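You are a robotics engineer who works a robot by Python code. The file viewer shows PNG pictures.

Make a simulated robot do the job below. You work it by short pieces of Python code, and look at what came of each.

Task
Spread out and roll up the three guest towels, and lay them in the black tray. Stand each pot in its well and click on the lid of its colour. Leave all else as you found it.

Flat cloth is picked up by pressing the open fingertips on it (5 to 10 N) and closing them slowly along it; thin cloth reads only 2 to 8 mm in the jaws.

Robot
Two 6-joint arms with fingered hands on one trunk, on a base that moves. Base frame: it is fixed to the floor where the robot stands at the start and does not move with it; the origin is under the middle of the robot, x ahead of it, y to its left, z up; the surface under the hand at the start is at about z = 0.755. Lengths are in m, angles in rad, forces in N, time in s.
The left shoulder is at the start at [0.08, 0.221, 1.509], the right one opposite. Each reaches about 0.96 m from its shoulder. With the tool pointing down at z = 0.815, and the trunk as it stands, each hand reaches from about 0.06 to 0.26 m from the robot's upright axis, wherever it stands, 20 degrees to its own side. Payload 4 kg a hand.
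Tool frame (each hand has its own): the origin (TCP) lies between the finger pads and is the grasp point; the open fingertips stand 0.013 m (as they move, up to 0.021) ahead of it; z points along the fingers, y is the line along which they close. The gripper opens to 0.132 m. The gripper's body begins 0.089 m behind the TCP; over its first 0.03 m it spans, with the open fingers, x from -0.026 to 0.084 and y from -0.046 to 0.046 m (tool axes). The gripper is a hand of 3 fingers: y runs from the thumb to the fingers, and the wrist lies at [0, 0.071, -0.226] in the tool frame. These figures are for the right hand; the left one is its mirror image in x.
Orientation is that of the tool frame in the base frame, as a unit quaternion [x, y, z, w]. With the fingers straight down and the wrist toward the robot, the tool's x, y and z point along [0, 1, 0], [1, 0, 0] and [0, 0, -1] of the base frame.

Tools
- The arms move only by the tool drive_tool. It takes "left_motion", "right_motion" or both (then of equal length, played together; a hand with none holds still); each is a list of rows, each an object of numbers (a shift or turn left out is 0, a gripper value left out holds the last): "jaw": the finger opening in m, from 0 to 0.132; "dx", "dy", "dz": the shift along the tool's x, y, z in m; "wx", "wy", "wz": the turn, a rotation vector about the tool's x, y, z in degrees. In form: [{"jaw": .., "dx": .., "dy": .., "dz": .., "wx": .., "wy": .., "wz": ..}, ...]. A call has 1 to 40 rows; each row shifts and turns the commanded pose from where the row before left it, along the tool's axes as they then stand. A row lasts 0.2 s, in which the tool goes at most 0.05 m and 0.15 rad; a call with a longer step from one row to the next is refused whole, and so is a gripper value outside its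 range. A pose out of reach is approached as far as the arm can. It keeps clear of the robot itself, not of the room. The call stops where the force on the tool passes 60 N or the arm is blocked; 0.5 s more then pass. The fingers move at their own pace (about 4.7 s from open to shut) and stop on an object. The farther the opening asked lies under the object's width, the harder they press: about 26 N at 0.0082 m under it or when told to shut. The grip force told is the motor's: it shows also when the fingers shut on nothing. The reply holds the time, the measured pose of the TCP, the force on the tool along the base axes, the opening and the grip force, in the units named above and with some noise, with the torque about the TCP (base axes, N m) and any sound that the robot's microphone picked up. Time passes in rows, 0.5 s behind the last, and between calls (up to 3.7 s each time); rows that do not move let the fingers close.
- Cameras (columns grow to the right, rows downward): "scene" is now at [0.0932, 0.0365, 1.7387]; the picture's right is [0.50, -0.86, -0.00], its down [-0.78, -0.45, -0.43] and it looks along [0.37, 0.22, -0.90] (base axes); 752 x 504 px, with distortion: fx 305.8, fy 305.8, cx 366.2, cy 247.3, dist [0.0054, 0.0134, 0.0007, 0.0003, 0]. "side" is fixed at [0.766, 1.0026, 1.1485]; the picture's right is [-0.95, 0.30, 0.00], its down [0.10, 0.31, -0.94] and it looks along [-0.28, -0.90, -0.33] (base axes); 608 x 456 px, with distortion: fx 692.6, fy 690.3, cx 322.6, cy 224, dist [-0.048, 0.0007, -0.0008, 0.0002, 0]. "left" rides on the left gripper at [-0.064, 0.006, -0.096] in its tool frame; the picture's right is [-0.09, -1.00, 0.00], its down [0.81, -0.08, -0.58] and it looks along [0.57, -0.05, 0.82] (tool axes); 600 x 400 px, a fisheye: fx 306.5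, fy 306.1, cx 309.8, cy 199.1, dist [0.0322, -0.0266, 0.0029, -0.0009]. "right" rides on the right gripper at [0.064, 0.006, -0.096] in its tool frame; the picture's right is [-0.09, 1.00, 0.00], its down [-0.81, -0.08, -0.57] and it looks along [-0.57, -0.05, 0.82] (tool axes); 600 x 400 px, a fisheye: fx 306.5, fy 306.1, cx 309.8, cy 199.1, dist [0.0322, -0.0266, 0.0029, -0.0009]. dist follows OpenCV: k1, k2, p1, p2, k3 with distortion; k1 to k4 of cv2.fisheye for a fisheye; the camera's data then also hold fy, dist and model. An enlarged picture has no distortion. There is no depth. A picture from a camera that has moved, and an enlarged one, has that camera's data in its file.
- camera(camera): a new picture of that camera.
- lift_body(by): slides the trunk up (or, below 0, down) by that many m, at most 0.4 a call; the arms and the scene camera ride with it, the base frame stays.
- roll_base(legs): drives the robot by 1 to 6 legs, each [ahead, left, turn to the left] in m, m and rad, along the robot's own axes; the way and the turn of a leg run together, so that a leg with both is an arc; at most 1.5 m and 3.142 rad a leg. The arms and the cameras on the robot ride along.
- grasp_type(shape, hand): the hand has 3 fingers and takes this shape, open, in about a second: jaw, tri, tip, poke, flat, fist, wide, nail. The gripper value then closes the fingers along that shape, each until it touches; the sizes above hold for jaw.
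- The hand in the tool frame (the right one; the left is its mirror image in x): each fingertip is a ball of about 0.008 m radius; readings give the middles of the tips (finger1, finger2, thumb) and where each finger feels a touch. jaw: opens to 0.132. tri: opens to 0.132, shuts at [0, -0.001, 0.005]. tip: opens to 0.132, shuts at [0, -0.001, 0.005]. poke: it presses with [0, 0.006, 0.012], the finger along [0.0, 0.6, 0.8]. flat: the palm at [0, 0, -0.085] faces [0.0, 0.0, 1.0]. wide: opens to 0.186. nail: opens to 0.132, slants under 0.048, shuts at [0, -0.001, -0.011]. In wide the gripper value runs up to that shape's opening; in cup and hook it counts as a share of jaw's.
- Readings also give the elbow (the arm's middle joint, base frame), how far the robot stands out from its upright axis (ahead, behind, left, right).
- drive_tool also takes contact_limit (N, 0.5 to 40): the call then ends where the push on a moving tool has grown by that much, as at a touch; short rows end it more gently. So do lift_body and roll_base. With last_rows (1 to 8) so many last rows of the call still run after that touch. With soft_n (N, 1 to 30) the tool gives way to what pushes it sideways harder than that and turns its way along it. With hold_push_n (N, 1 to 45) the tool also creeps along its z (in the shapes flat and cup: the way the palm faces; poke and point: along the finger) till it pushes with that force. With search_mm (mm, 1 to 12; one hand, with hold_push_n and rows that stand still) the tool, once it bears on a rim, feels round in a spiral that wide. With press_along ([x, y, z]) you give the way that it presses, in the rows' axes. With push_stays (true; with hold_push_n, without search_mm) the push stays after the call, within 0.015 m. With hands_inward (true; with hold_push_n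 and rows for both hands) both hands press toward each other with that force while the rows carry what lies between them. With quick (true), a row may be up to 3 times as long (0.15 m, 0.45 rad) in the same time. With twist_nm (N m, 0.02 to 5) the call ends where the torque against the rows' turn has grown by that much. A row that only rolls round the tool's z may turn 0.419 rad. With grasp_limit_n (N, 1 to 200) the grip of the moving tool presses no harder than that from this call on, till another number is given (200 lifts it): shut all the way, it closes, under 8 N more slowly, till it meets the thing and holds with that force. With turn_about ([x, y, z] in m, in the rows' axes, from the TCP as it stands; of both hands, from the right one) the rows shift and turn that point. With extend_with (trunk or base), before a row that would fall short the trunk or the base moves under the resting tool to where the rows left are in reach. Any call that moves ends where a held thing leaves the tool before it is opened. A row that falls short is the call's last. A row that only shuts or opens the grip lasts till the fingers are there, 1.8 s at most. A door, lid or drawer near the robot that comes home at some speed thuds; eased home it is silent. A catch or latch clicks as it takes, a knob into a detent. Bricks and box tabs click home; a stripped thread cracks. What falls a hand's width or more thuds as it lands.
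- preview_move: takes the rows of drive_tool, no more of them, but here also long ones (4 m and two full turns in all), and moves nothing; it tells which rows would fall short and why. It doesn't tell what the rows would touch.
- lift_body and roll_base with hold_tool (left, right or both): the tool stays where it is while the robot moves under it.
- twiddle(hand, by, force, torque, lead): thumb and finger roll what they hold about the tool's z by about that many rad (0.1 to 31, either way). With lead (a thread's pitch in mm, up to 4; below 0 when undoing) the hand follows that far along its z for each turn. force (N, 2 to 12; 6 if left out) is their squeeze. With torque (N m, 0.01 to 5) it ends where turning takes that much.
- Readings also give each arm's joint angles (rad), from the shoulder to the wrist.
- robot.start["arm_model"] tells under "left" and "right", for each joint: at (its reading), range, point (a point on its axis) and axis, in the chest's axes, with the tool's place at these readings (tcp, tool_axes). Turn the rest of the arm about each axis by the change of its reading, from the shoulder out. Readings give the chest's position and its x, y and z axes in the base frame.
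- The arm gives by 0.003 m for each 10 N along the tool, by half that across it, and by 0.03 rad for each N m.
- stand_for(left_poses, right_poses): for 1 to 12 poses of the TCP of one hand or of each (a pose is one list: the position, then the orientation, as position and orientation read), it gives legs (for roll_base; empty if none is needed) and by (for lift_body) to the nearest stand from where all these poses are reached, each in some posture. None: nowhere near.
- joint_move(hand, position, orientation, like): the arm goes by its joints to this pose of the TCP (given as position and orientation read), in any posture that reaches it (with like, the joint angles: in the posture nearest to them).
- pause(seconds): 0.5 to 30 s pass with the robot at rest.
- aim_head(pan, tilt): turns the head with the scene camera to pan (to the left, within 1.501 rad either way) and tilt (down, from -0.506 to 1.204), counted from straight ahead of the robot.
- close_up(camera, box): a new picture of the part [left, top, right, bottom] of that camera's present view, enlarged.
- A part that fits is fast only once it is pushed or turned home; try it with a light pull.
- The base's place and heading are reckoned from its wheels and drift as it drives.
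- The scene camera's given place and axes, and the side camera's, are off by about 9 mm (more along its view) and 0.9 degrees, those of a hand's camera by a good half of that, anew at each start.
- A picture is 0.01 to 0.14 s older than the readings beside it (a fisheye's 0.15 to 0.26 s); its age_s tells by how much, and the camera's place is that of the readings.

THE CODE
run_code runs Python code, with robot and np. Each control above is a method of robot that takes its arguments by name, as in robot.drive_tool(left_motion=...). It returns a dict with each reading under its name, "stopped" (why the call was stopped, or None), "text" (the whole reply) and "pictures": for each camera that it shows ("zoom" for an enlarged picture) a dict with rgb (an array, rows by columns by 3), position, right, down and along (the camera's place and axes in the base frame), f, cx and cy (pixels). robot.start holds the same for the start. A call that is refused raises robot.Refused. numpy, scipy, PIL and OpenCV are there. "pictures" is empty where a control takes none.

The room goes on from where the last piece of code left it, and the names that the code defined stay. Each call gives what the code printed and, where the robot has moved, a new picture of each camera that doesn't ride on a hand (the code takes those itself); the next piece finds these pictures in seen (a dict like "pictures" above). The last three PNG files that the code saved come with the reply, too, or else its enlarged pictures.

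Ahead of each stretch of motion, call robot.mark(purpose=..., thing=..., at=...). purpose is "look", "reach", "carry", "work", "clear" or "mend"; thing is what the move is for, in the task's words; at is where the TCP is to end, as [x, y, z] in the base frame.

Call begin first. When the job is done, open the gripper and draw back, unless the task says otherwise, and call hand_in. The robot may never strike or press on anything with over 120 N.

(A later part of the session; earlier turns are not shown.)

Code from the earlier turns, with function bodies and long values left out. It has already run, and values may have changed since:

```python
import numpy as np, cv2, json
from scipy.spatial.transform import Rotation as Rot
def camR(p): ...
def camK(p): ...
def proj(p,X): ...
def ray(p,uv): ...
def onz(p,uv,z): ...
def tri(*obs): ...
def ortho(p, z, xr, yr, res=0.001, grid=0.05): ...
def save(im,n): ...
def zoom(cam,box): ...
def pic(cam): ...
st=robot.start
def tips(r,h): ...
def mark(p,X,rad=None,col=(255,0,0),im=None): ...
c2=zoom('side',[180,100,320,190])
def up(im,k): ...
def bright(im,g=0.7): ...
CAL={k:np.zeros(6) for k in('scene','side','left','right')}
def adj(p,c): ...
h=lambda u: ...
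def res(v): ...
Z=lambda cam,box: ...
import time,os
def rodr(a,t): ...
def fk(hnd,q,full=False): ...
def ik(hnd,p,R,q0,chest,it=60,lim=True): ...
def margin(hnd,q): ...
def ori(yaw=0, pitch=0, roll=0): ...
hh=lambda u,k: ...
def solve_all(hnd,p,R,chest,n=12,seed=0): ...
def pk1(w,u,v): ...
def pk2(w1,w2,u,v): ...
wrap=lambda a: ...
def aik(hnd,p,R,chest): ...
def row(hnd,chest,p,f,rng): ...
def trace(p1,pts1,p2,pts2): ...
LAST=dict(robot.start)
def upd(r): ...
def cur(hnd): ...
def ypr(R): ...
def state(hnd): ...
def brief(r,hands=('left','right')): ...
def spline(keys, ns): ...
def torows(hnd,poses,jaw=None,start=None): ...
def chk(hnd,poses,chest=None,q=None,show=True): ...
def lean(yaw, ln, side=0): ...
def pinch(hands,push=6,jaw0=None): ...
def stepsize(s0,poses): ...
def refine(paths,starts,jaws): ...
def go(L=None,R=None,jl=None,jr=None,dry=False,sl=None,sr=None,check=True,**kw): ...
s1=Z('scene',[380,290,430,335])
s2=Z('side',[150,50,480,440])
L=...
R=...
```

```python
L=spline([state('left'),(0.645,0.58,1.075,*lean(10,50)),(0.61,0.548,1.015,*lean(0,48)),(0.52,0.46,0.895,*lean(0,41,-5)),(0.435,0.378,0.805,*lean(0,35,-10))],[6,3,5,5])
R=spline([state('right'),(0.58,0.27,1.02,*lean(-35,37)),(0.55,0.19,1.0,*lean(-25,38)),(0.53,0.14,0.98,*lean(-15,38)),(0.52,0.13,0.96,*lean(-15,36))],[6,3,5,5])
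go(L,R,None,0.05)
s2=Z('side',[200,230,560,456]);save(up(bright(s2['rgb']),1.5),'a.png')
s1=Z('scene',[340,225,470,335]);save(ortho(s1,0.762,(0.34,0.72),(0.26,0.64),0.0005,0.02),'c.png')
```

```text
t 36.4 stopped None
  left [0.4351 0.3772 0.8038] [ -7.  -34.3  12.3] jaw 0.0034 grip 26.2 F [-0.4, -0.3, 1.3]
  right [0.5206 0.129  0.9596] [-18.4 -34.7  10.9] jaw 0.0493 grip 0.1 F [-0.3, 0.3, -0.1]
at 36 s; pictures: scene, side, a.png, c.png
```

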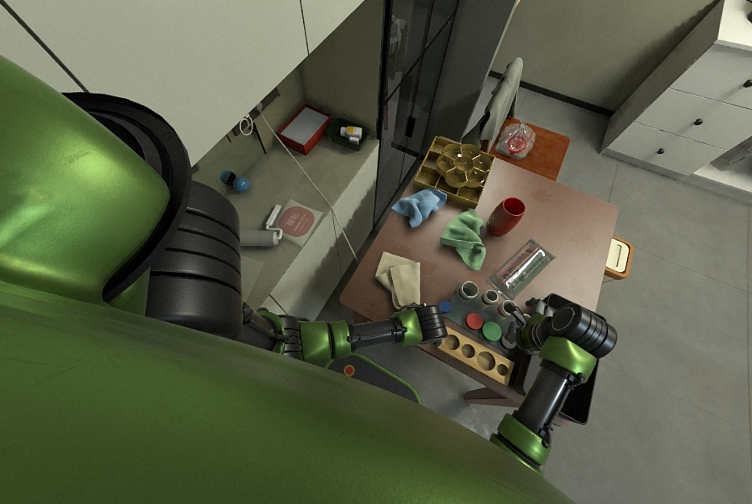

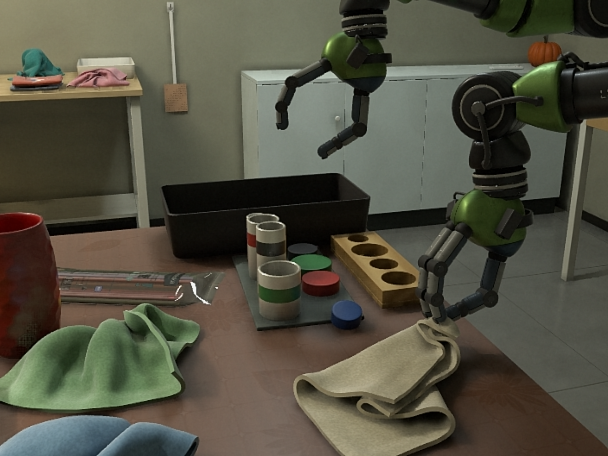

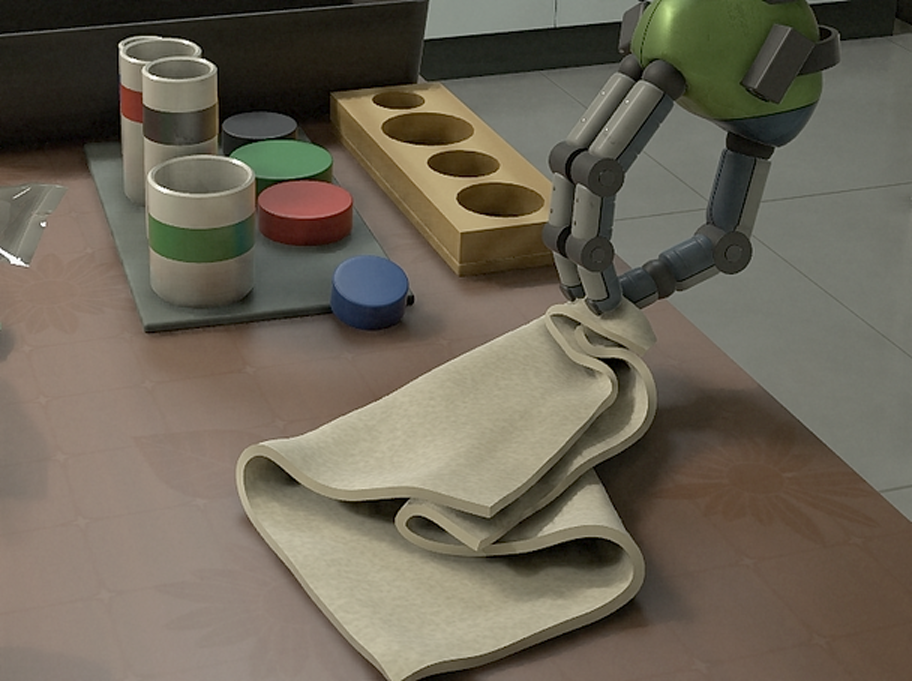

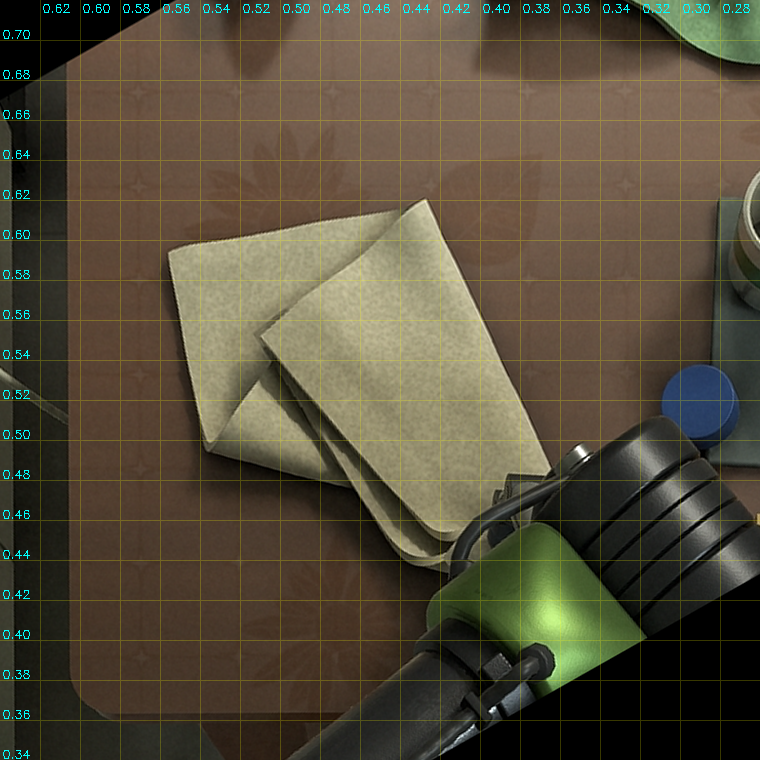

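```python
sA=Z('side',[285,340,475,456]);save(up(bright(sA['rgb']),2),'a.png')
sB=Z('scene',[368,243,432,310]);save(up(bright(sB['rgb']),2),'b.png')
print(sA['f'],sB['f'])
```

```text
2199.1 2299.4
at 36 s; pictures: a.png, b.png
```

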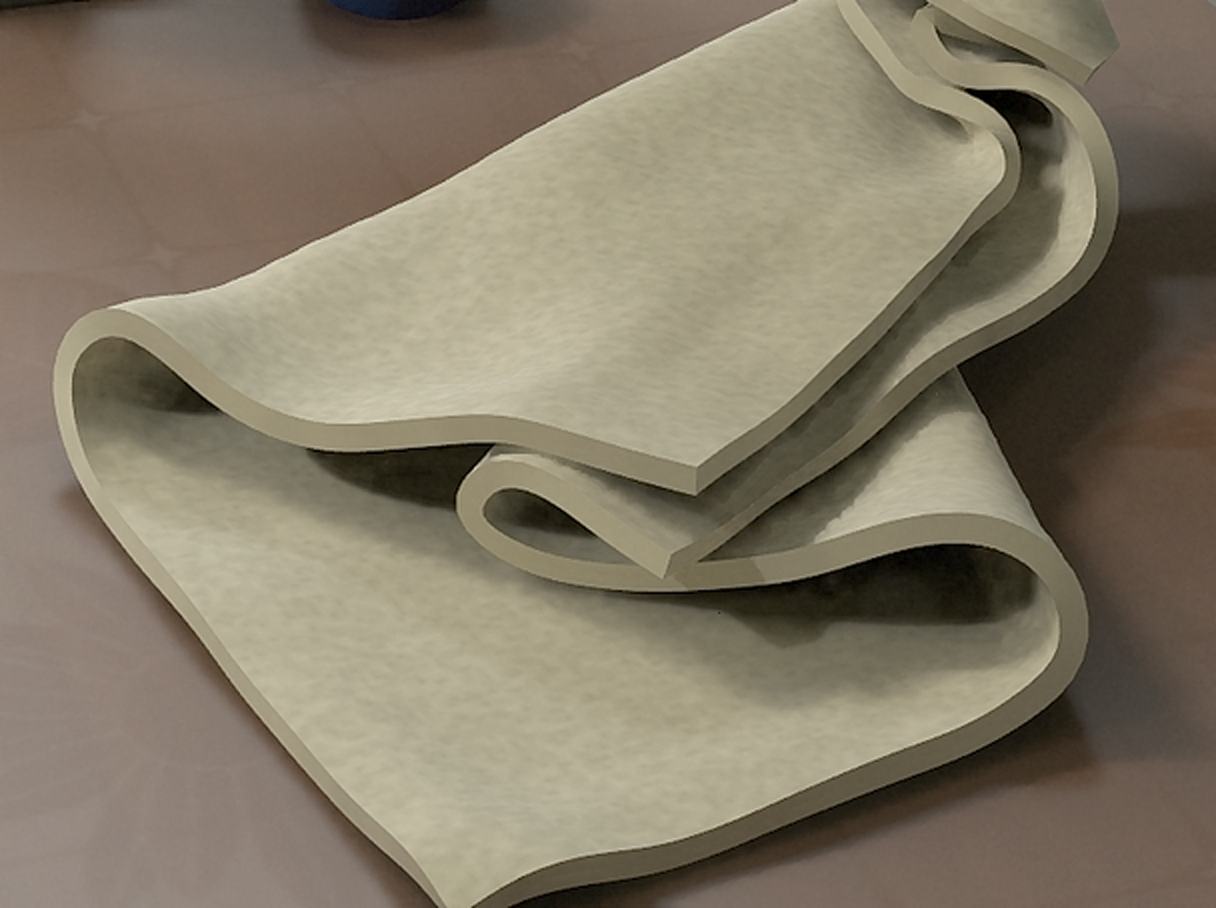

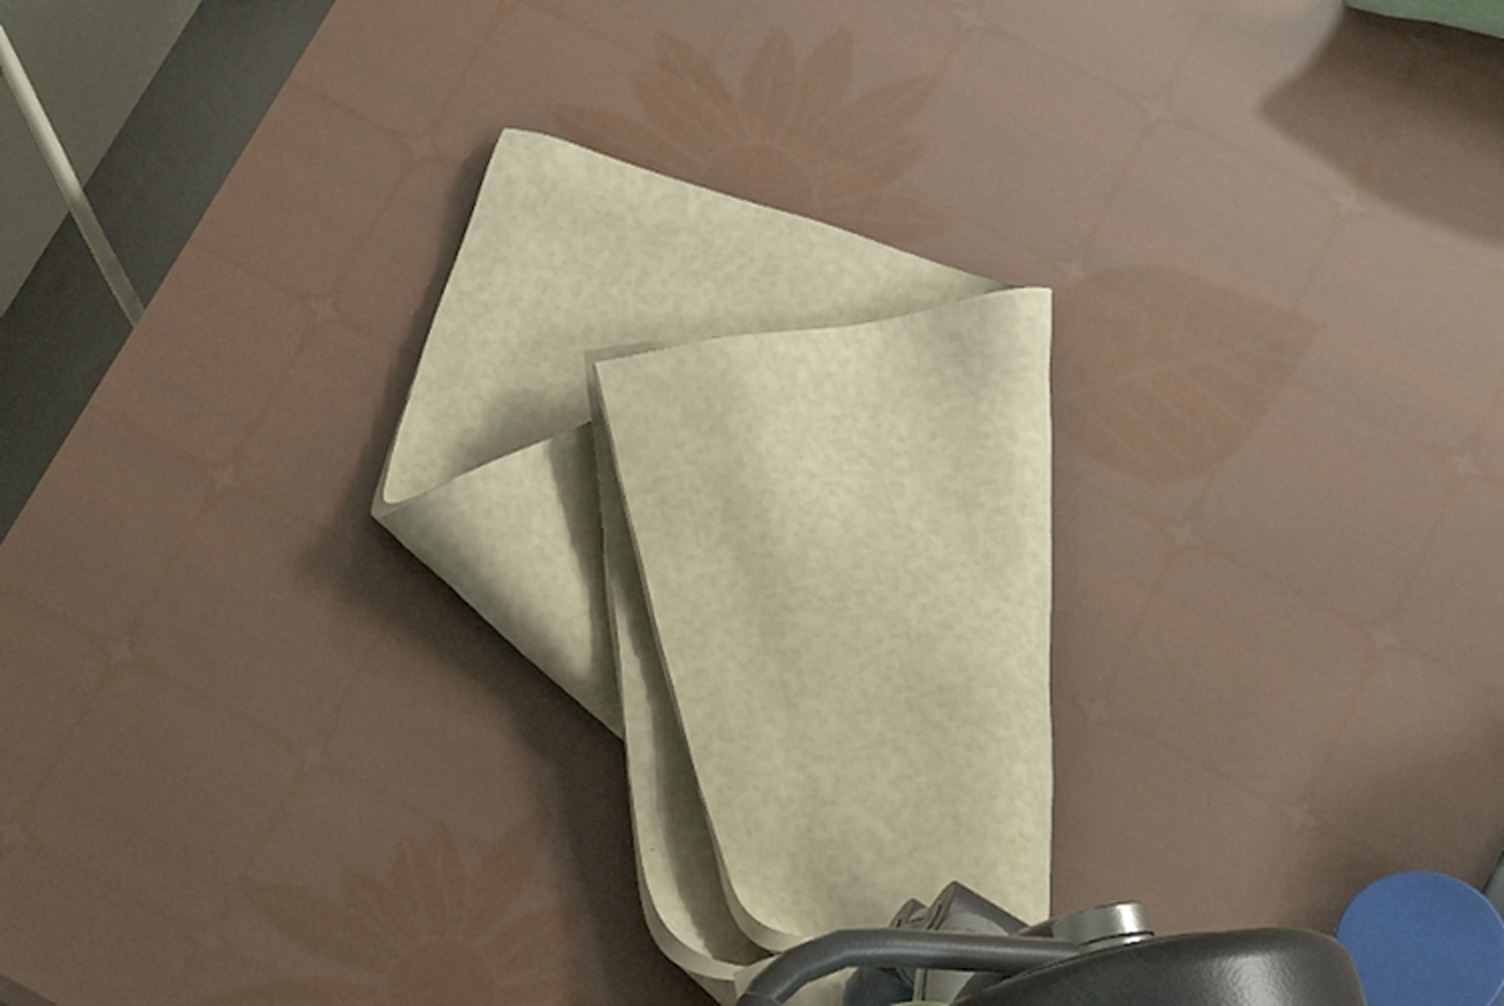

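```python
print('D',tri((sB,h((596,364))),(sA,h((697,466)))))
print('B',tri((sB,h((586,353))),(sA,h((670,553)))))
print('A',tri((sB,h((504,129))),(sA,h((447,915)))))
E=trace(sA,[h(u) for u in[(697,466),(600,445),(490,415),(400,420),(330,423),(260,397),(200,355),(150,318),(110,308),(70,330),(55,385)]],sB,[h(u) for u in[(596,364),(700,340),(850,325),(940,303),(1000,289),(1051,289)]])
print(E)
E=trace(sA,[h(u) for u in[(740,560),(850,535),(950,513),(1020,530),(1070,570)]],sB,[h(u) for u in[(590,422),(500,458),(440,483),(400,505),(374,515)]])
print(E)
print('thick',np.linalg.norm(h((697,466))-h((697,493)))/sA['f']*np.linalg.norm(np.array([0.55,0.5,0.78])-sA['position'])/np.cos(np.radians(34)))
```

```text
D (array([0.5421, 0.5062, 0.7882]), [0.0006356728130675175, 0.0006356728130675922])
B (array([0.5476, 0.5106, 0.7775]), [0.0006821443663687087, 0.0006821443663687725])
A (array([0.5962, 0.5554, 0.7598]), [0.0015775505419149947, 0.001577550541915002])
[[0.5424 0.5056 0.7881]
 [0.5532 0.4948 0.787 ]
 [0.5652 0.4809 0.7856]
 [0.5755 0.4703 0.7801]
 [0.5838 0.4619 0.7759]
 [0.5921 0.4531 0.7765]
 [0.599  0.4442 0.7798]
 [0.6048 0.4365 0.7828]
 [0.6094 0.4298 0.7814]
 [0.6144 0.4263 0.7761]
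 [0.6177 0.4271 0.7675]]
[[0.5344 0.5043 0.7699]
 [0.5208 0.512  0.7766]
 [0.5085 0.5189 0.7824]
 [0.5004 0.525  0.7819]
 [0.4946 0.5299 0.7773]]
thick 0.004916908353607232
at 36 s; pictures: none, as the robot has not moved
```

```python
import shutil,importlib.util,sys
print([ (c,shutil.which(c)) for c in('gcc','cc','g++','clang','tcc')],sys.version)
print([ (m,importlib.util.find_spec(m) is not None) for m in('numba','matplotlib')])
# finger outline at a few openings, from the side camera
sF=Z('side',[255,20,395,175]);im=bright(sF['rgb']);save(up(im,2),'a.png')
pR_,RR_=cur('right');print(LAST['right_fingertips'])
sG=Z('side',[400,170,540,335]);save(up(bright(sG['rgb']),2),'b.png');print(LAST['left_fingertips'])
```

```text
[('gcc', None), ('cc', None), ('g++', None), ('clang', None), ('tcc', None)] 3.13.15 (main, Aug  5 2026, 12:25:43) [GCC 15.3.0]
[('numba', False), ('matplotlib', False)]
[[0.0123, 0.0334, 0.0053], [-0.012, 0.0331, 0.0069], [0.0002, -0.0341, 0.0043]]
[[-0.0119, 0.0025, 0.0048], [0.012, 0.002, 0.0042], [0.0001, -0.0115, 0.0023]]
at 36 s; pictures: a.png, b.png
```

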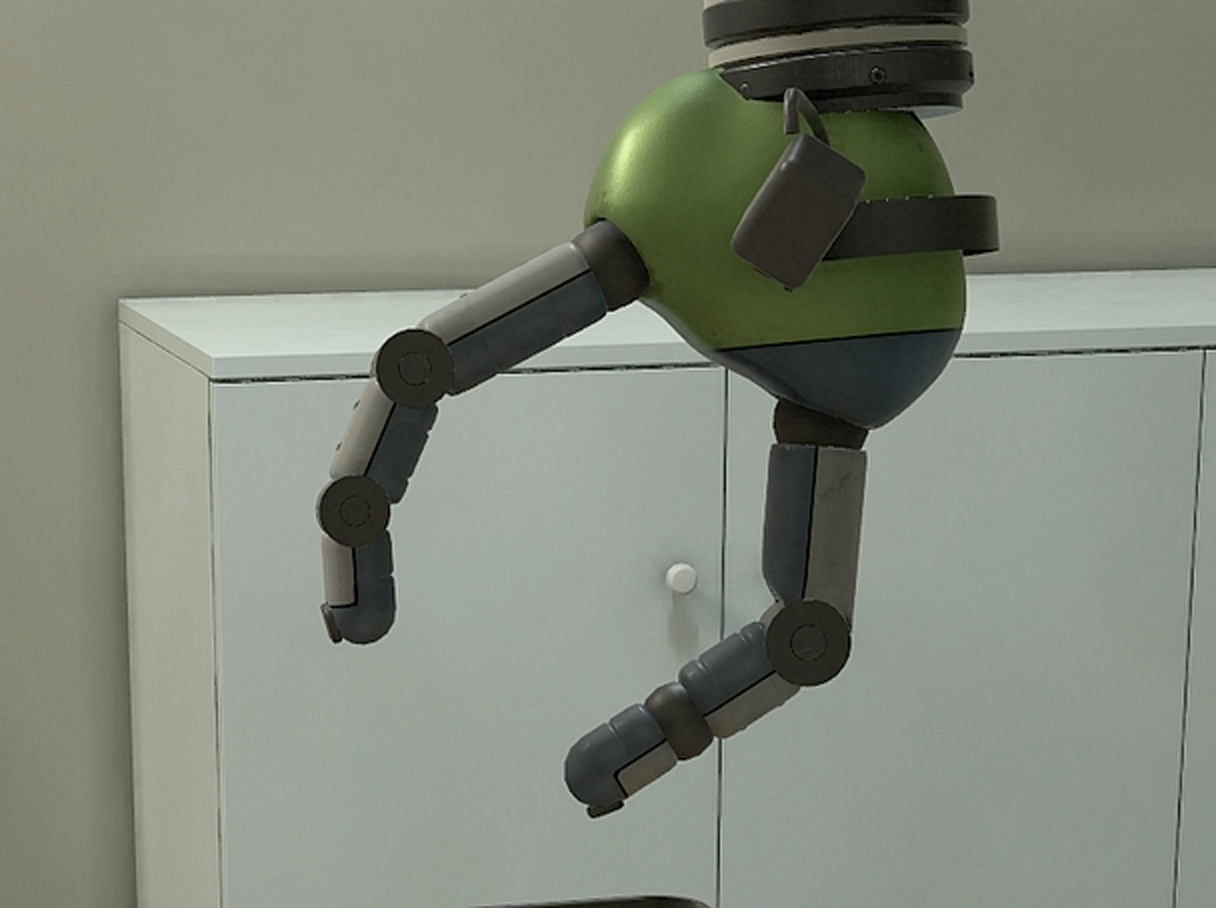

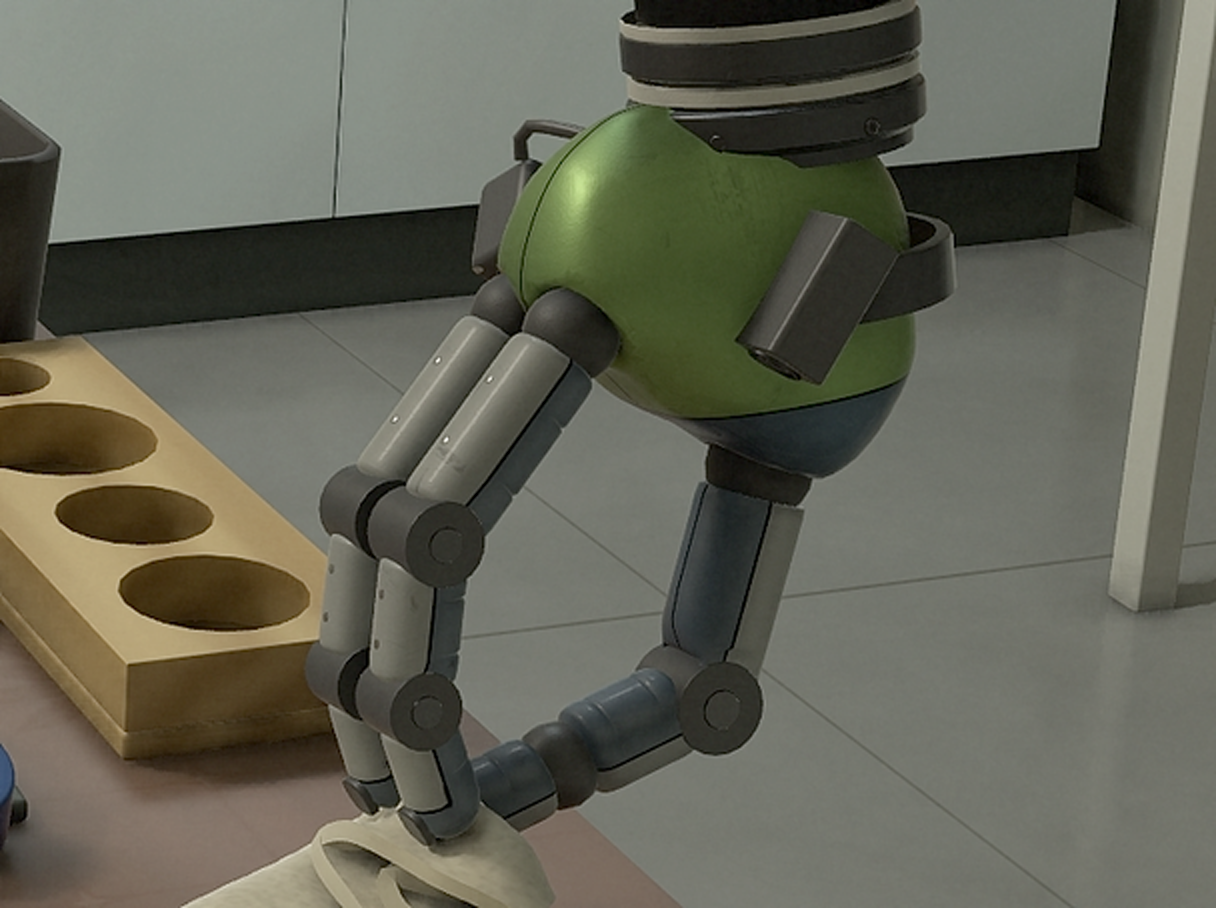

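```python
def toolpt(p,uv,pose,x):
    P,R=pose;o=R.T@(p['position']-P);d=R.T@ray(p,uv)[0];return (o+d*(x-o[0])/d[0])[1:]
pr,pl=cur('right'),cur('left')
print('0.05 finger',[toolpt(sF,h(u),pr,x) for u,x in[((612,262),.012),((413,368),.022),((354,510),.022),((362,608),.012)]])
print('0.05 thumb',[toolpt(sF,h(u),pr,x) for u,x in[((820,425),0),((808,643),.011),((680,720),0),((600,773),0),((605,810),0)]])
print('0 finger',[toolpt(sG,h(u),pl,x) for u,x in[((570,325),.012),((445,545),.022),((427,712),.022),((445,800),.012),((420,828),.012)]])
print('0 thumb',[toolpt(sG,h(u),pl,x) for u,x in[((758,478),0),((722,710),.011),((562,765),0)]])
p0=(np.array(st['right_position']),Rot.from_quat(st['right_orientation']).as_matrix());c2_=adj(c2,CAL['side'])
print('.132 finger',[toolpt(c2_,u,p0,x) for u,x in[((215,20),.012),((146,149),.022),((116,243),.022),((104,299),.012)]])
print('.132 thumb',[toolpt(c2_,u,p0,x) for u,x in[((385,18),0),((472,126),.011),((492,210),0),((510,265),0)]])
print('cam',[toolpt(sF,h(u),pr,x) for u,x in[((735,245),.07),((790,290),.07),((865,175),.08),((805,135),.08)]])
```

```text
0.05 finger [array([ 0.0311, -0.0893]), array([ 0.0546, -0.0443]), array([ 0.048 , -0.0113]), array([0.034 , 0.0056])]
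0.05 thumb [array([-0.0294, -0.088 ]), array([-0.0541, -0.0456]), array([-0.0413, -0.0148]), array([-0.033 ,  0.0057]), array([-0.0388,  0.0121])]
0 finger [array([ 0.0326, -0.0898]), array([ 0.0374, -0.0385]), array([ 0.022 , -0.0086]), array([0.0025, 0.0046]), array([0.0042, 0.012 ])]
0 thumb [array([-0.03  , -0.0862]), array([-0.0435, -0.0405]), array([-0.0242, -0.014 ])]
.132 finger [array([ 0.0314, -0.0899]), array([ 0.0583, -0.0489]), array([ 0.07  , -0.0171]), array([0.0739, 0.0047])]
.132 thumb [array([-0.0304, -0.0863]), array([-0.0586, -0.0488]), array([-0.0685, -0.0158]), array([-0.0751,  0.005 ])]
cam [array([ 0.0144, -0.1016]), array([-0.0004, -0.1008]), array([ 0.001 , -0.1276]), array([ 0.0159, -0.127 ])]
at 36 s; pictures: none, as the robot has not moved
```

```python
open('sim2d.py','w').write('''
import numpy as np,cv2
OP=[0,0.05,0.132]
FJ=np.array([[[.0374,-.0385],[.024,-.009],[.007,.005]],[[.0546,-.0443],[.048,-.0113],[.033,.005]],[[.0583,-.0489],[.07,-.0171],[.074,.005]]])
TJ=np.array([[[-.0425,-.0405],[-.009,.004]],[[-.0541,-.0456],[-.034,.004]],[[-.0586,-.0488],[-.075,.004]]])
def hand(x,z,ln,op):
    k=0 if op<0.05 else 1;f=(op-OP[k])/(OP[k+1]-OP[k]);F=FJ[k]*(1-f)+FJ[k+1]*f;T=TJ[k]*(1-f)+TJ[k+1]*f
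    l=np.radians(ln);M=np.array([[np.cos(l),np.sin(l)],[np.sin(l),-np.cos(l)]]);F=F@M+[x,z];T=T@M+[x,z]
    return np.array([[F[0],F[1]],[F[1],F[2]],[T[0],T[1]]])
class Sim:
    def __init__(s,X,Lg=0.024,t=0.0048,mu_c=0.7,mu_t=0.5,mu_f=1.0,L=0.25):
        s.X=np.array(X,float);s.N=len(X);s.V=np.zeros_like(s.X);s.ds=L/(s.N-1);s.kb=9.81/s.ds*Lg**3/s.ds;s.t=t;s.mu=(mu_c,mu_t,mu_f)
        s.sg=np.zeros(s.N);s.sc=np.zeros((s.N,s.N-1));s.sf=None;s.dt=3e-4;s.caps=None;s.frames=[]
        i=np.arange(s.N)[:,None];j=np.arange(s.N-1)[None];s.ok=(i<j-1)|(i>j+2);s.m=np.ones(s.N);s.m[[0,-1]]=0.6;s.fF=0
    def run(s,T,capf=None,snap=1):
        n=int(T/s.dt);dt=s.dt;X,V=s.X,s.V;K=3e5;KS=1e6;C=120.;mc,mt,mf=s.mu;g=np.c_[np.zeros(s.N),-9.81*s.m]
        for it in range(n):
            E=X[1:]-X[:-1];l=np.hypot(E[:,0],E[:,1]);Tn=E/l[:,None];Nn=np.c_[-Tn[:,1],Tn[:,0]];dV=V[1:]-V[:-1]
            th=np.arctan2(Tn[:-1,0]*Tn[1:,1]-Tn[:-1,1]*Tn[1:,0],(Tn[:-1]*Tn[1:]).sum(1));om=(dV*Nn).sum(1)/l
            M=np.zeros(s.N);M[1:-1]=s.kb*(th+0.0012*(om[1:]-om[:-1]))
            f=(KS*(l-s.ds)+200*(dV*Tn).sum(1))[:,None]*Tn+((M[:-1]-M[1:])/l)[:,None]*Nn
            F=g-6*V;F[:-1]+=f;F[1:]-=f
            p=s.t/2-X[:,1];fn=np.where(p>0,np.maximum(K*p-C*V[:,1],0),0);s.sg=np.clip(s.sg+V[:,0]*dt,-mt*fn/K,mt*fn/K)
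            F[:,1]+=fn;F[:,0]-=np.clip(K*s.sg+C*V[:,0],-mt*fn,mt*fn)
            if it%15==0:
                D=X[:,None]-(X[1:]+X[:-1])[None]/2;I,J=np.nonzero(s.ok&((D**2).sum(2)<(s.ds/2+s.t+0.003)**2))
            if len(I):
                r=X[I]-X[J];a=(r*Tn[J]).sum(1)/l[J];w=np.where((a<0)|(a>1),0.5,1.);a=np.clip(a,0,1);d=r-a[:,None]*E[J];dn=np.hypot(d[:,0],d[:,1])+1e-9;nn=d/dn[:,None];tt=np.c_[-nn[:,1],nn[:,0]]
                rv=V[I]-V[J]-a[:,None]*dV[J];p=s.t-dn;fn=np.where(p>0,np.maximum(.5*K*p-.5*C*(rv*nn).sum(1),0),0)*w;vt=(rv*tt).sum(1)
                sc=np.clip(s.sc[I,J]+vt*dt,-mc*fn/K*2,mc*fn/K*2);s.sc[I,J]=sc;ff=fn[:,None]*nn-np.clip(.5*K*sc+.5*C*vt,-mc*fn,mc*fn)[:,None]*tt
                for k in(0,1):F[:,k]+=np.bincount(I,ff[:,k],s.N)-np.bincount(J,ff[:,k]*(1-a),s.N)-np.bincount(J+1,ff[:,k]*a,s.N)
            if capf is not None:
                if it%20==0:
                    c0=capf(it/n);cv=(capf(min(1,(it+20)/n))-c0)/(20*dt)
                    if s.sf is None or s.sf.shape[0]!=len(c0):s.sf=np.zeros((len(c0),2*s.N-1))
                c=c0+cv*(it%20)*dt;s.caps=c
                P=np.vstack([X,X[:-1]+E/2]);PV=np.vstack([V,V[:-1]+dV/2]);e=c[:,1]-c[:,0];r=P[None]-c[:,0][:,None];a=np.clip((r*e[:,None]).sum(2)/((e*e).sum(1)[:,None]+1e-12),0,1)
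                d=r-a[...,None]*e[:,None];dn=np.hypot(d[...,0],d[...,1])+1e-9;p=0.008+s.t/2-dn
                if (p>0).any():
                    nn=d/dn[...,None];tt=np.stack([-nn[...,1],nn[...,0]],-1);rv=PV[None]-cv[:,0][:,None]-a[...,None]*(cv[:,1]-cv[:,0])[:,None]
                    fn=np.where(p>0,np.maximum(K*p-C*(rv*nn).sum(2),0),0);vt=(rv*tt).sum(2);s.sf=np.clip(s.sf+vt*dt,-mf*fn/K,mf*fn/K)
                    ff=(fn[...,None]*nn-np.clip(K*s.sf+C*vt,-mf*fn,mf*fn)[...,None]*tt).sum(0);s.fF=ff.sum(0)/9.81/s.N
                    F+=ff[:s.N];F[:-1]+=ff[s.N:]/2;F[1:]+=ff[s.N:]/2
            else:s.caps=None
            V+=F/s.m[:,None]*dt;X+=V*dt
            if snap and (it+1)%(n//snap)==0:s.frames.append((X.copy(),None if s.caps is None else s.caps.copy()))
        return s
    def turns(s):
        E=np.diff(s.X,axis=0);a=np.unwrap(np.arctan2(E[:,1],E[:,0]));return (a[-1]-a[0])/2/np.pi
def draw(frames,cols=8,xr=(-0.02,0.2),zr=(-0.005,0.085),sc=850):
    W=int((xr[1]-xr[0])*sc);H=int((zr[1]-zr[0])*sc);ims=[]
    tp=lambda P:(np.c_[(P[:,0]-xr[0])*sc,(zr[1]-P[:,1])*sc]*16).astype(np.int32)
    for fr in frames:
        X,c=fr[:2];im=np.full((H,W,3),255,np.uint8);cv2.polylines(im,[tp(np.array([[-1,0],[1,0.]]))],False,(0,0,0),1,16,4)
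        if c is not None:
            for k in c:cv2.polylines(im,[tp(k)],False,(150,170,220),int(0.016*sc),16,4)
        cv2.polylines(im,[tp(X)],False,(200,90,0),2,16,4);cv2.rectangle(im,(0,0),(W-1,H-1),(200,200,200),1)
        E=np.diff(X,axis=0);a=np.unwrap(np.arctan2(E[:,1],E[:,0]));cv2.putText(im,'%.2f %s'%((a[-1]-a[0])/2/np.pi,fr[2] if len(fr)>2 else ''),(3,12),0,0.4,(0,0,0),1);ims.append(im)
    while len(ims)%cols:ims.append(np.full((H,W,3),255,np.uint8))
    return np.vstack([np.hstack(ims[i:i+cols]) for i in range(0,len(ims),cols)])
def from_curv(segs,N=26,L=0.25,t=0.0048):
    # segs from the flat end: (length, turn)
    ss=np.r_[0,np.cumsum([a for a,b in segs])];aa=np.r_[0,np.cumsum([b for a,b in segs])]
    m=(np.arange(N-1)+.5)*L/(N-1);a=np.interp(m,ss,aa);return np.vstack([[0,t/2],np.cumsum(np.c_[np.cos(a),np.sin(a)],0)*L/(N-1)+[0,t/2]])
''')
import importlib,sim2d;importlib.reload(sim2d);from sim2d import Sim,draw,from_curv,hand
t0=time.time();fr=[]
for fl in(0.03,0.045,0.06,0.09):
    s=Sim(from_curv([(0.25-0.035-fl,0),(0.035,np.pi),(fl,0)])).run(1.0);fr.append((s.X.copy(),None,'flap %.3f h %.3f'%(fl,s.X[:,1].max()+0.0024)))
for wd,leg in((0.02,0.015),(0.03,0.02),(0.04,0.03),(0.05,0.04)):
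    s=Sim(from_curv([(0.25-0.038-wd-0.028-leg,0),(0.038,np.pi),(wd,0),(0.028,np.pi),(leg,0)]));x0=s.X.copy();s.run(1.0);fr.append((s.X.copy(),None,'e %.3f %.3f'%(wd,leg)))
print(time.time()-t0);save(draw(fr,4,xr=(0.0,0.26),sc=1200),'a.png')
```

```text
2.723750352859497
at 36 s; pictures: a.png
```

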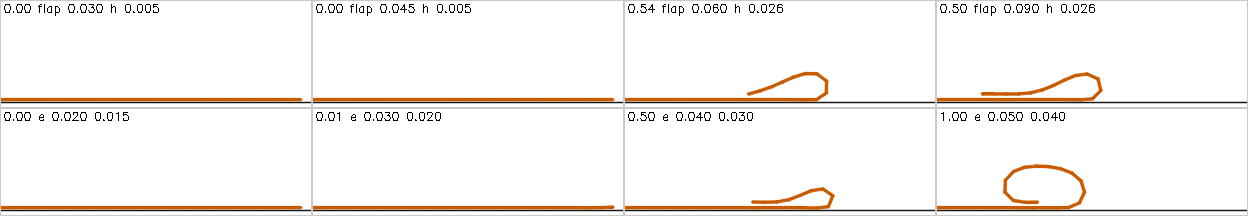

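```python
def spiral(Lr,r0,t=0.005):
    # rolled length Lr, inner radius r0 ; segs from flat end
    n=40;ss=(np.arange(n)+.5)*Lr/n;r=np.sqrt(r0**2+(Lr-ss)*t/np.pi)
    return [(0.25-Lr,0)]+[(Lr/n,Lr/n/x) for x in r]
t0=time.time();fr=[]
for mu in(0.3,0.6,1.0):
  for r0 in(0.009,0.014):
    for Lr in(0.12,0.15,0.18,0.21,0.245):
        s=Sim(from_curv(spiral(Lr,r0)),mu_c=mu);a=s.turns();s.run(1.2);fr.append((s.X.copy(),None,'from %.2f mu%.1f r%.0f L%.2f'%(a,mu,r0*1e3,Lr)))
print(time.time()-t0);save(draw(fr,5,xr=(-0.04,0.22),zr=(-0.005,0.075),sc=950),'a.png')
```

```text
11.353599786758423
at 36 s; pictures: a.png
```

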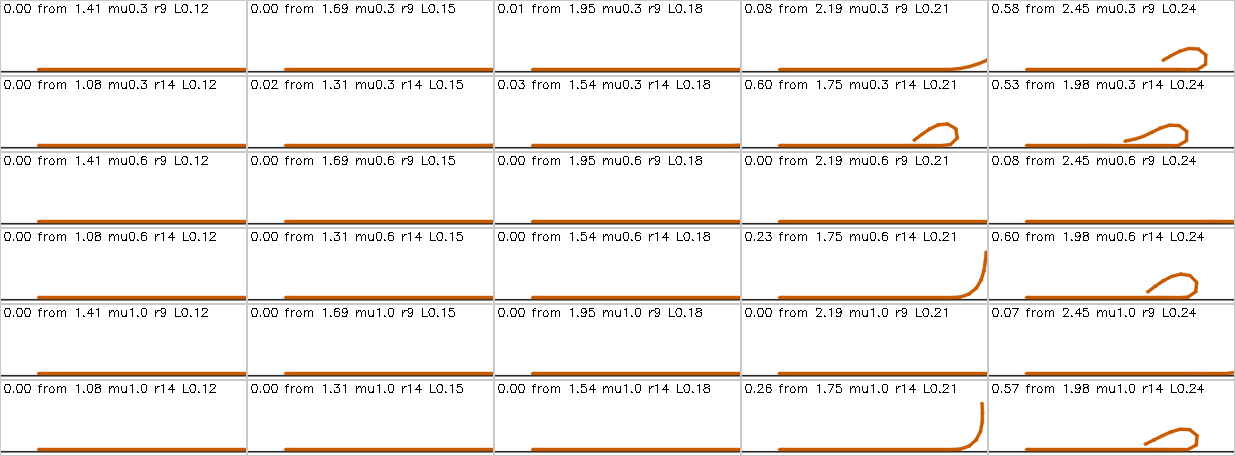

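```python
robot.mark(purpose='work',thing='beige guest towel',at=[0.412,0.355,0.785])
L=spline([state('left'),(0.412,0.355,0.785,*lean(0,40,-10))],[3])
L+= [L[-1]]
go(L,None,[None,None,None,0.03])
sA=Z('side',[285,290,495,456]);save(up(bright(sA['rgb']),1.5),'a.png')
robot.mark(purpose='reach',thing='beige guest towel',at=[0.572,0.536,0.773])
L=spline([state('left'),(0.415,0.365,0.835,*lean(8,35,-8)),(0.52,0.48,0.85,*lean(55,18)),(0.572,0.536,0.795,*lean(80,6))],[3,6,4])
go(L,None,0.022)
sA=Z('side',[285,290,495,456]);save(up(bright(sA['rgb']),1.5),'b.png')
s1=Z('scene',[340,225,470,335]);save(ortho(s1,0.762,(0.34,0.72),(0.26,0.64),0.0005,0.02),'c.png')
```

```text
t 38.1 stopped None
  left [0.412  0.3553 0.7856] [ -7.9 -39.1  12.7] jaw 0.0304 grip 0.0 F [-0.9, -0.5, 1.0]
t 40.3 stopped stopped in row 9 (left hand): the held thing left the tool; the commanded pose is now the measured one
  left [0.4962 0.4547 0.8491] [ 45.5 -15.3 -13.1] jaw 0.0217 grip 0.1 F [0.1, -0.4, 0.4]
at 41 s; pictures: scene, side, a.png, b.png, c.png
```

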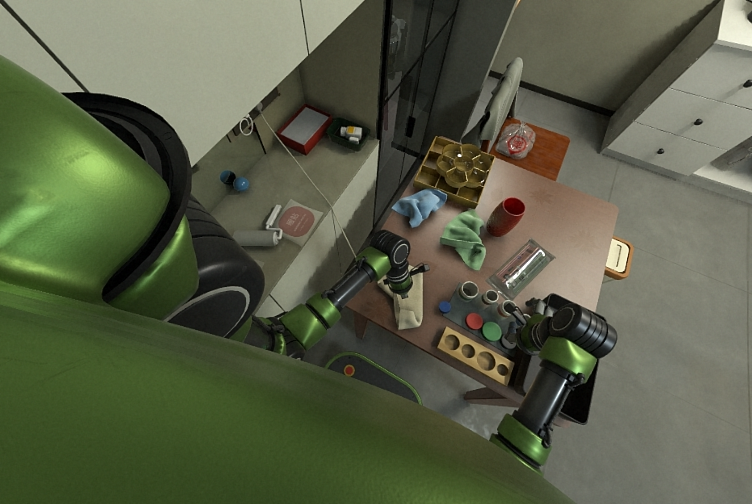

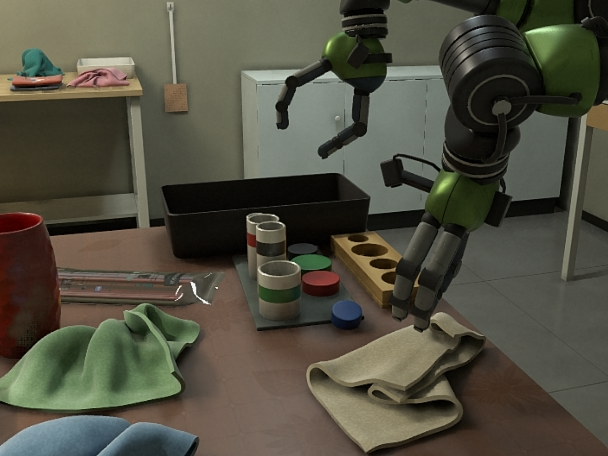

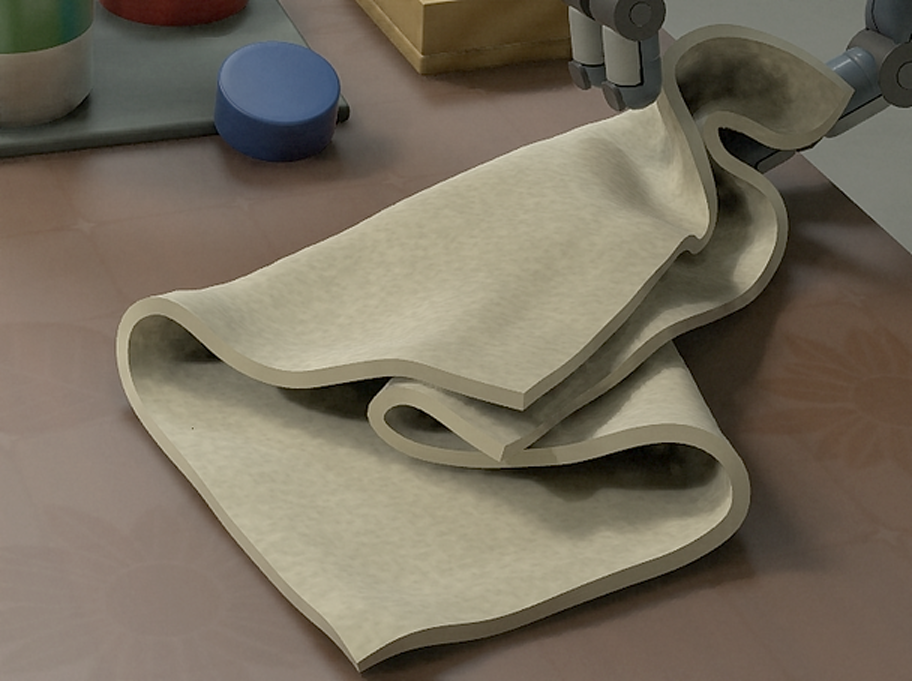

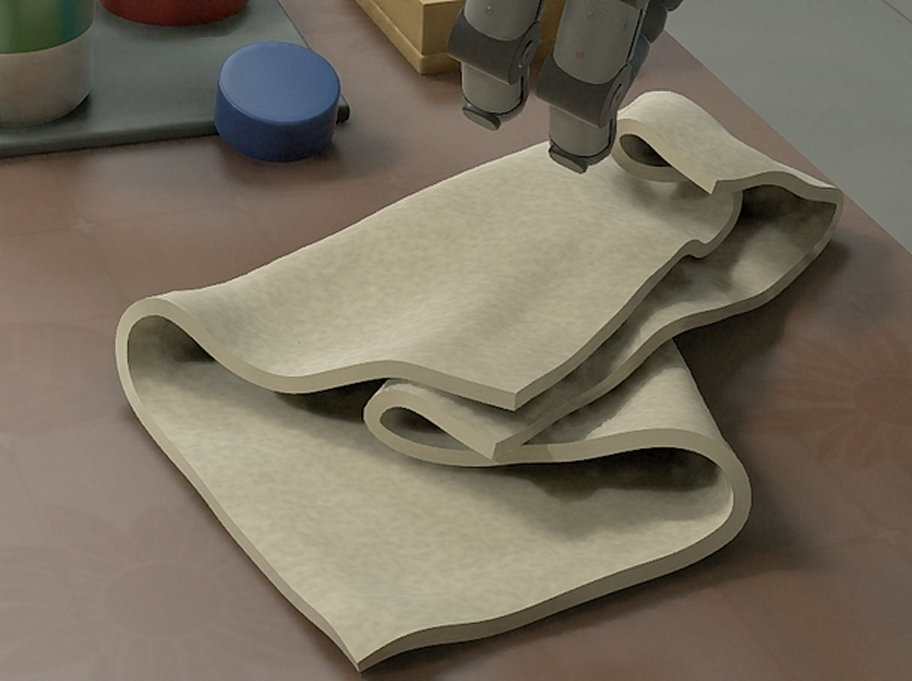

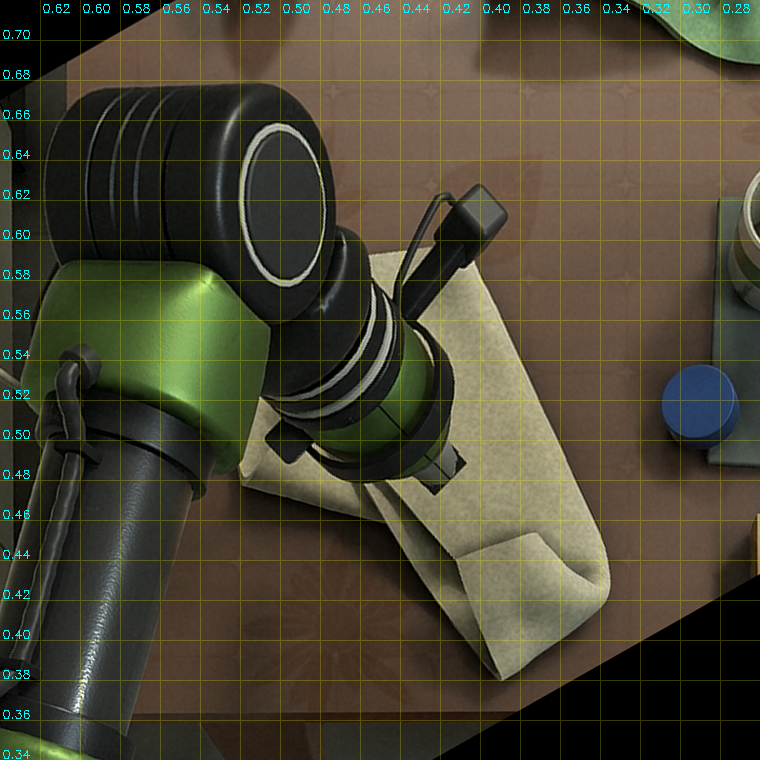

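```python
A=onz(sA,hh((360,664),1.5),0.760);print(A,onz(sA,hh([(230,520),(560,590)],1.5),0.760))
pA=A[:2]+np.array([-0.018,-0.026])
robot.mark(purpose='reach',thing='beige guest towel',at=[*pA,0.773])
L=spline([state('left'),(pA[0]-0.004,pA[1]-0.002,0.815,*lean(76,8)),(pA[0],pA[1],0.7755,*lean(85,4))],[5,3])
go(L,None,0.02)
robot.mark(purpose='work',thing='beige guest towel',at=[pA[0]+0.06,pA[1]+0.04,0.773])
s0=state('left');e=s0.copy();e[0]+=0.062;e[1]+=0.04
L=[s0,s0,s0]+spline([s0,e],[7])
go(L,None,hold_push_n=3)
sA=Z('side',[200,290,495,456]);save(up(bright(sA['rgb']),1.5),'b.png')
s1=Z('scene',[340,225,470,335]);save(ortho(s1,0.762,(0.34,0.72),(0.26,0.64),0.0005,0.02),'c.png')
```

```text
[0.5801 0.5364 0.76  ] [[0.5909 0.4784 0.76  ]
 [0.5279 0.5249 0.76  ]]
t 43.0 stopped None
  left [0.5614 0.5106 0.7761] [84.8 -0.3 -3.9] jaw 0.0201 grip 0.1 F [0.4, 0.1, 0.7]
t 45.6 stopped None
  left [0.6241 0.5505 0.7735] [84.8 -0.3 -3.9] jaw 0.0208 grip 0.0 F [-0.5, 0.0, 1.2]
at 46 s; pictures: scene, side, b.png, c.png
```

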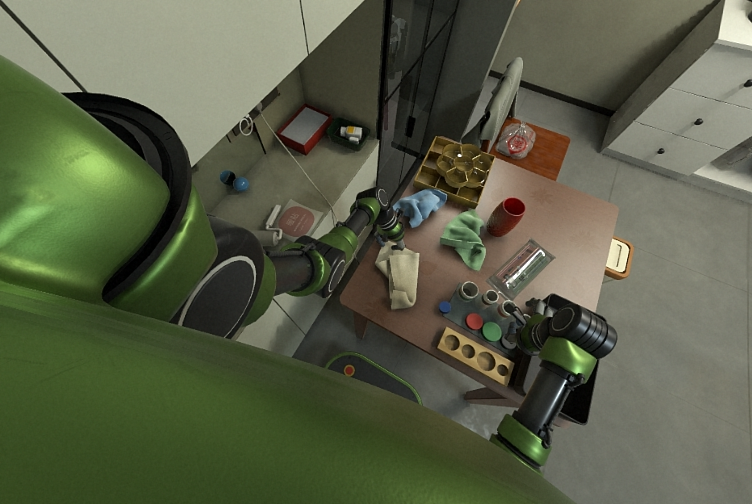

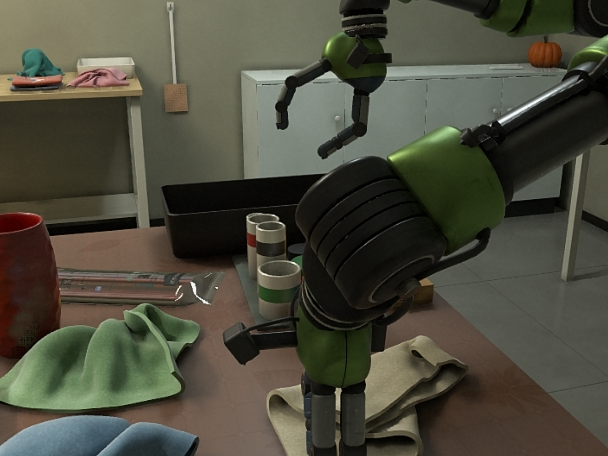

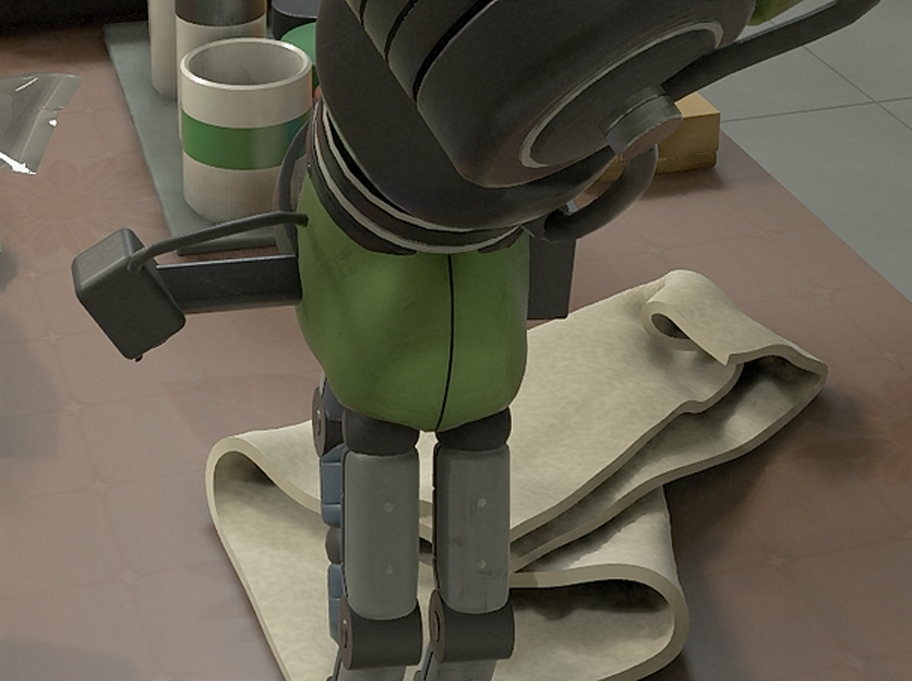

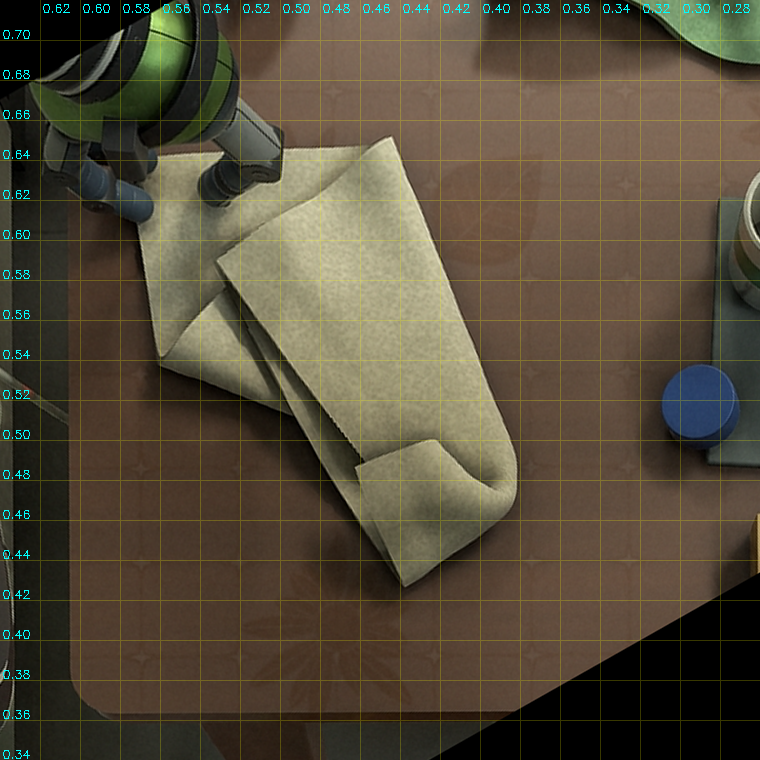

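```python
robot.mark(purpose='work',thing='beige guest towel',at=[0.615,0.40,0.784])
L=spline([state('left'),(0.615,0.543,0.808,*lean(88,5)),(0.585,0.515,0.812,*lean(92,5)),(0.579,0.505,0.791,*lean(95,5)),(0.592,0.467,0.786,*lean(95,5)),(0.615,0.405,0.784,*lean(95,5))],[2,2,2,3,4])
go(L,None,[0.02,0.02]+[0.004]*11)
sA=Z('side',[200,270,495,456]);save(up(bright(sA['rgb']),1.5),'b.png')
s1=Z('scene',[340,225,470,335]);save(ortho(s1,0.762,(0.34,0.72),(0.26,0.64),0.0005,0.02),'c.png')
```

```text
t 48.7 stopped None
  left [0.6148 0.4046 0.7843] [94.9  0.5 -5.3] jaw 0.004 grip 0.2 F [0.0, 1.2, 1.8]
at 49 s; pictures: scene, side, b.png, c.png
```

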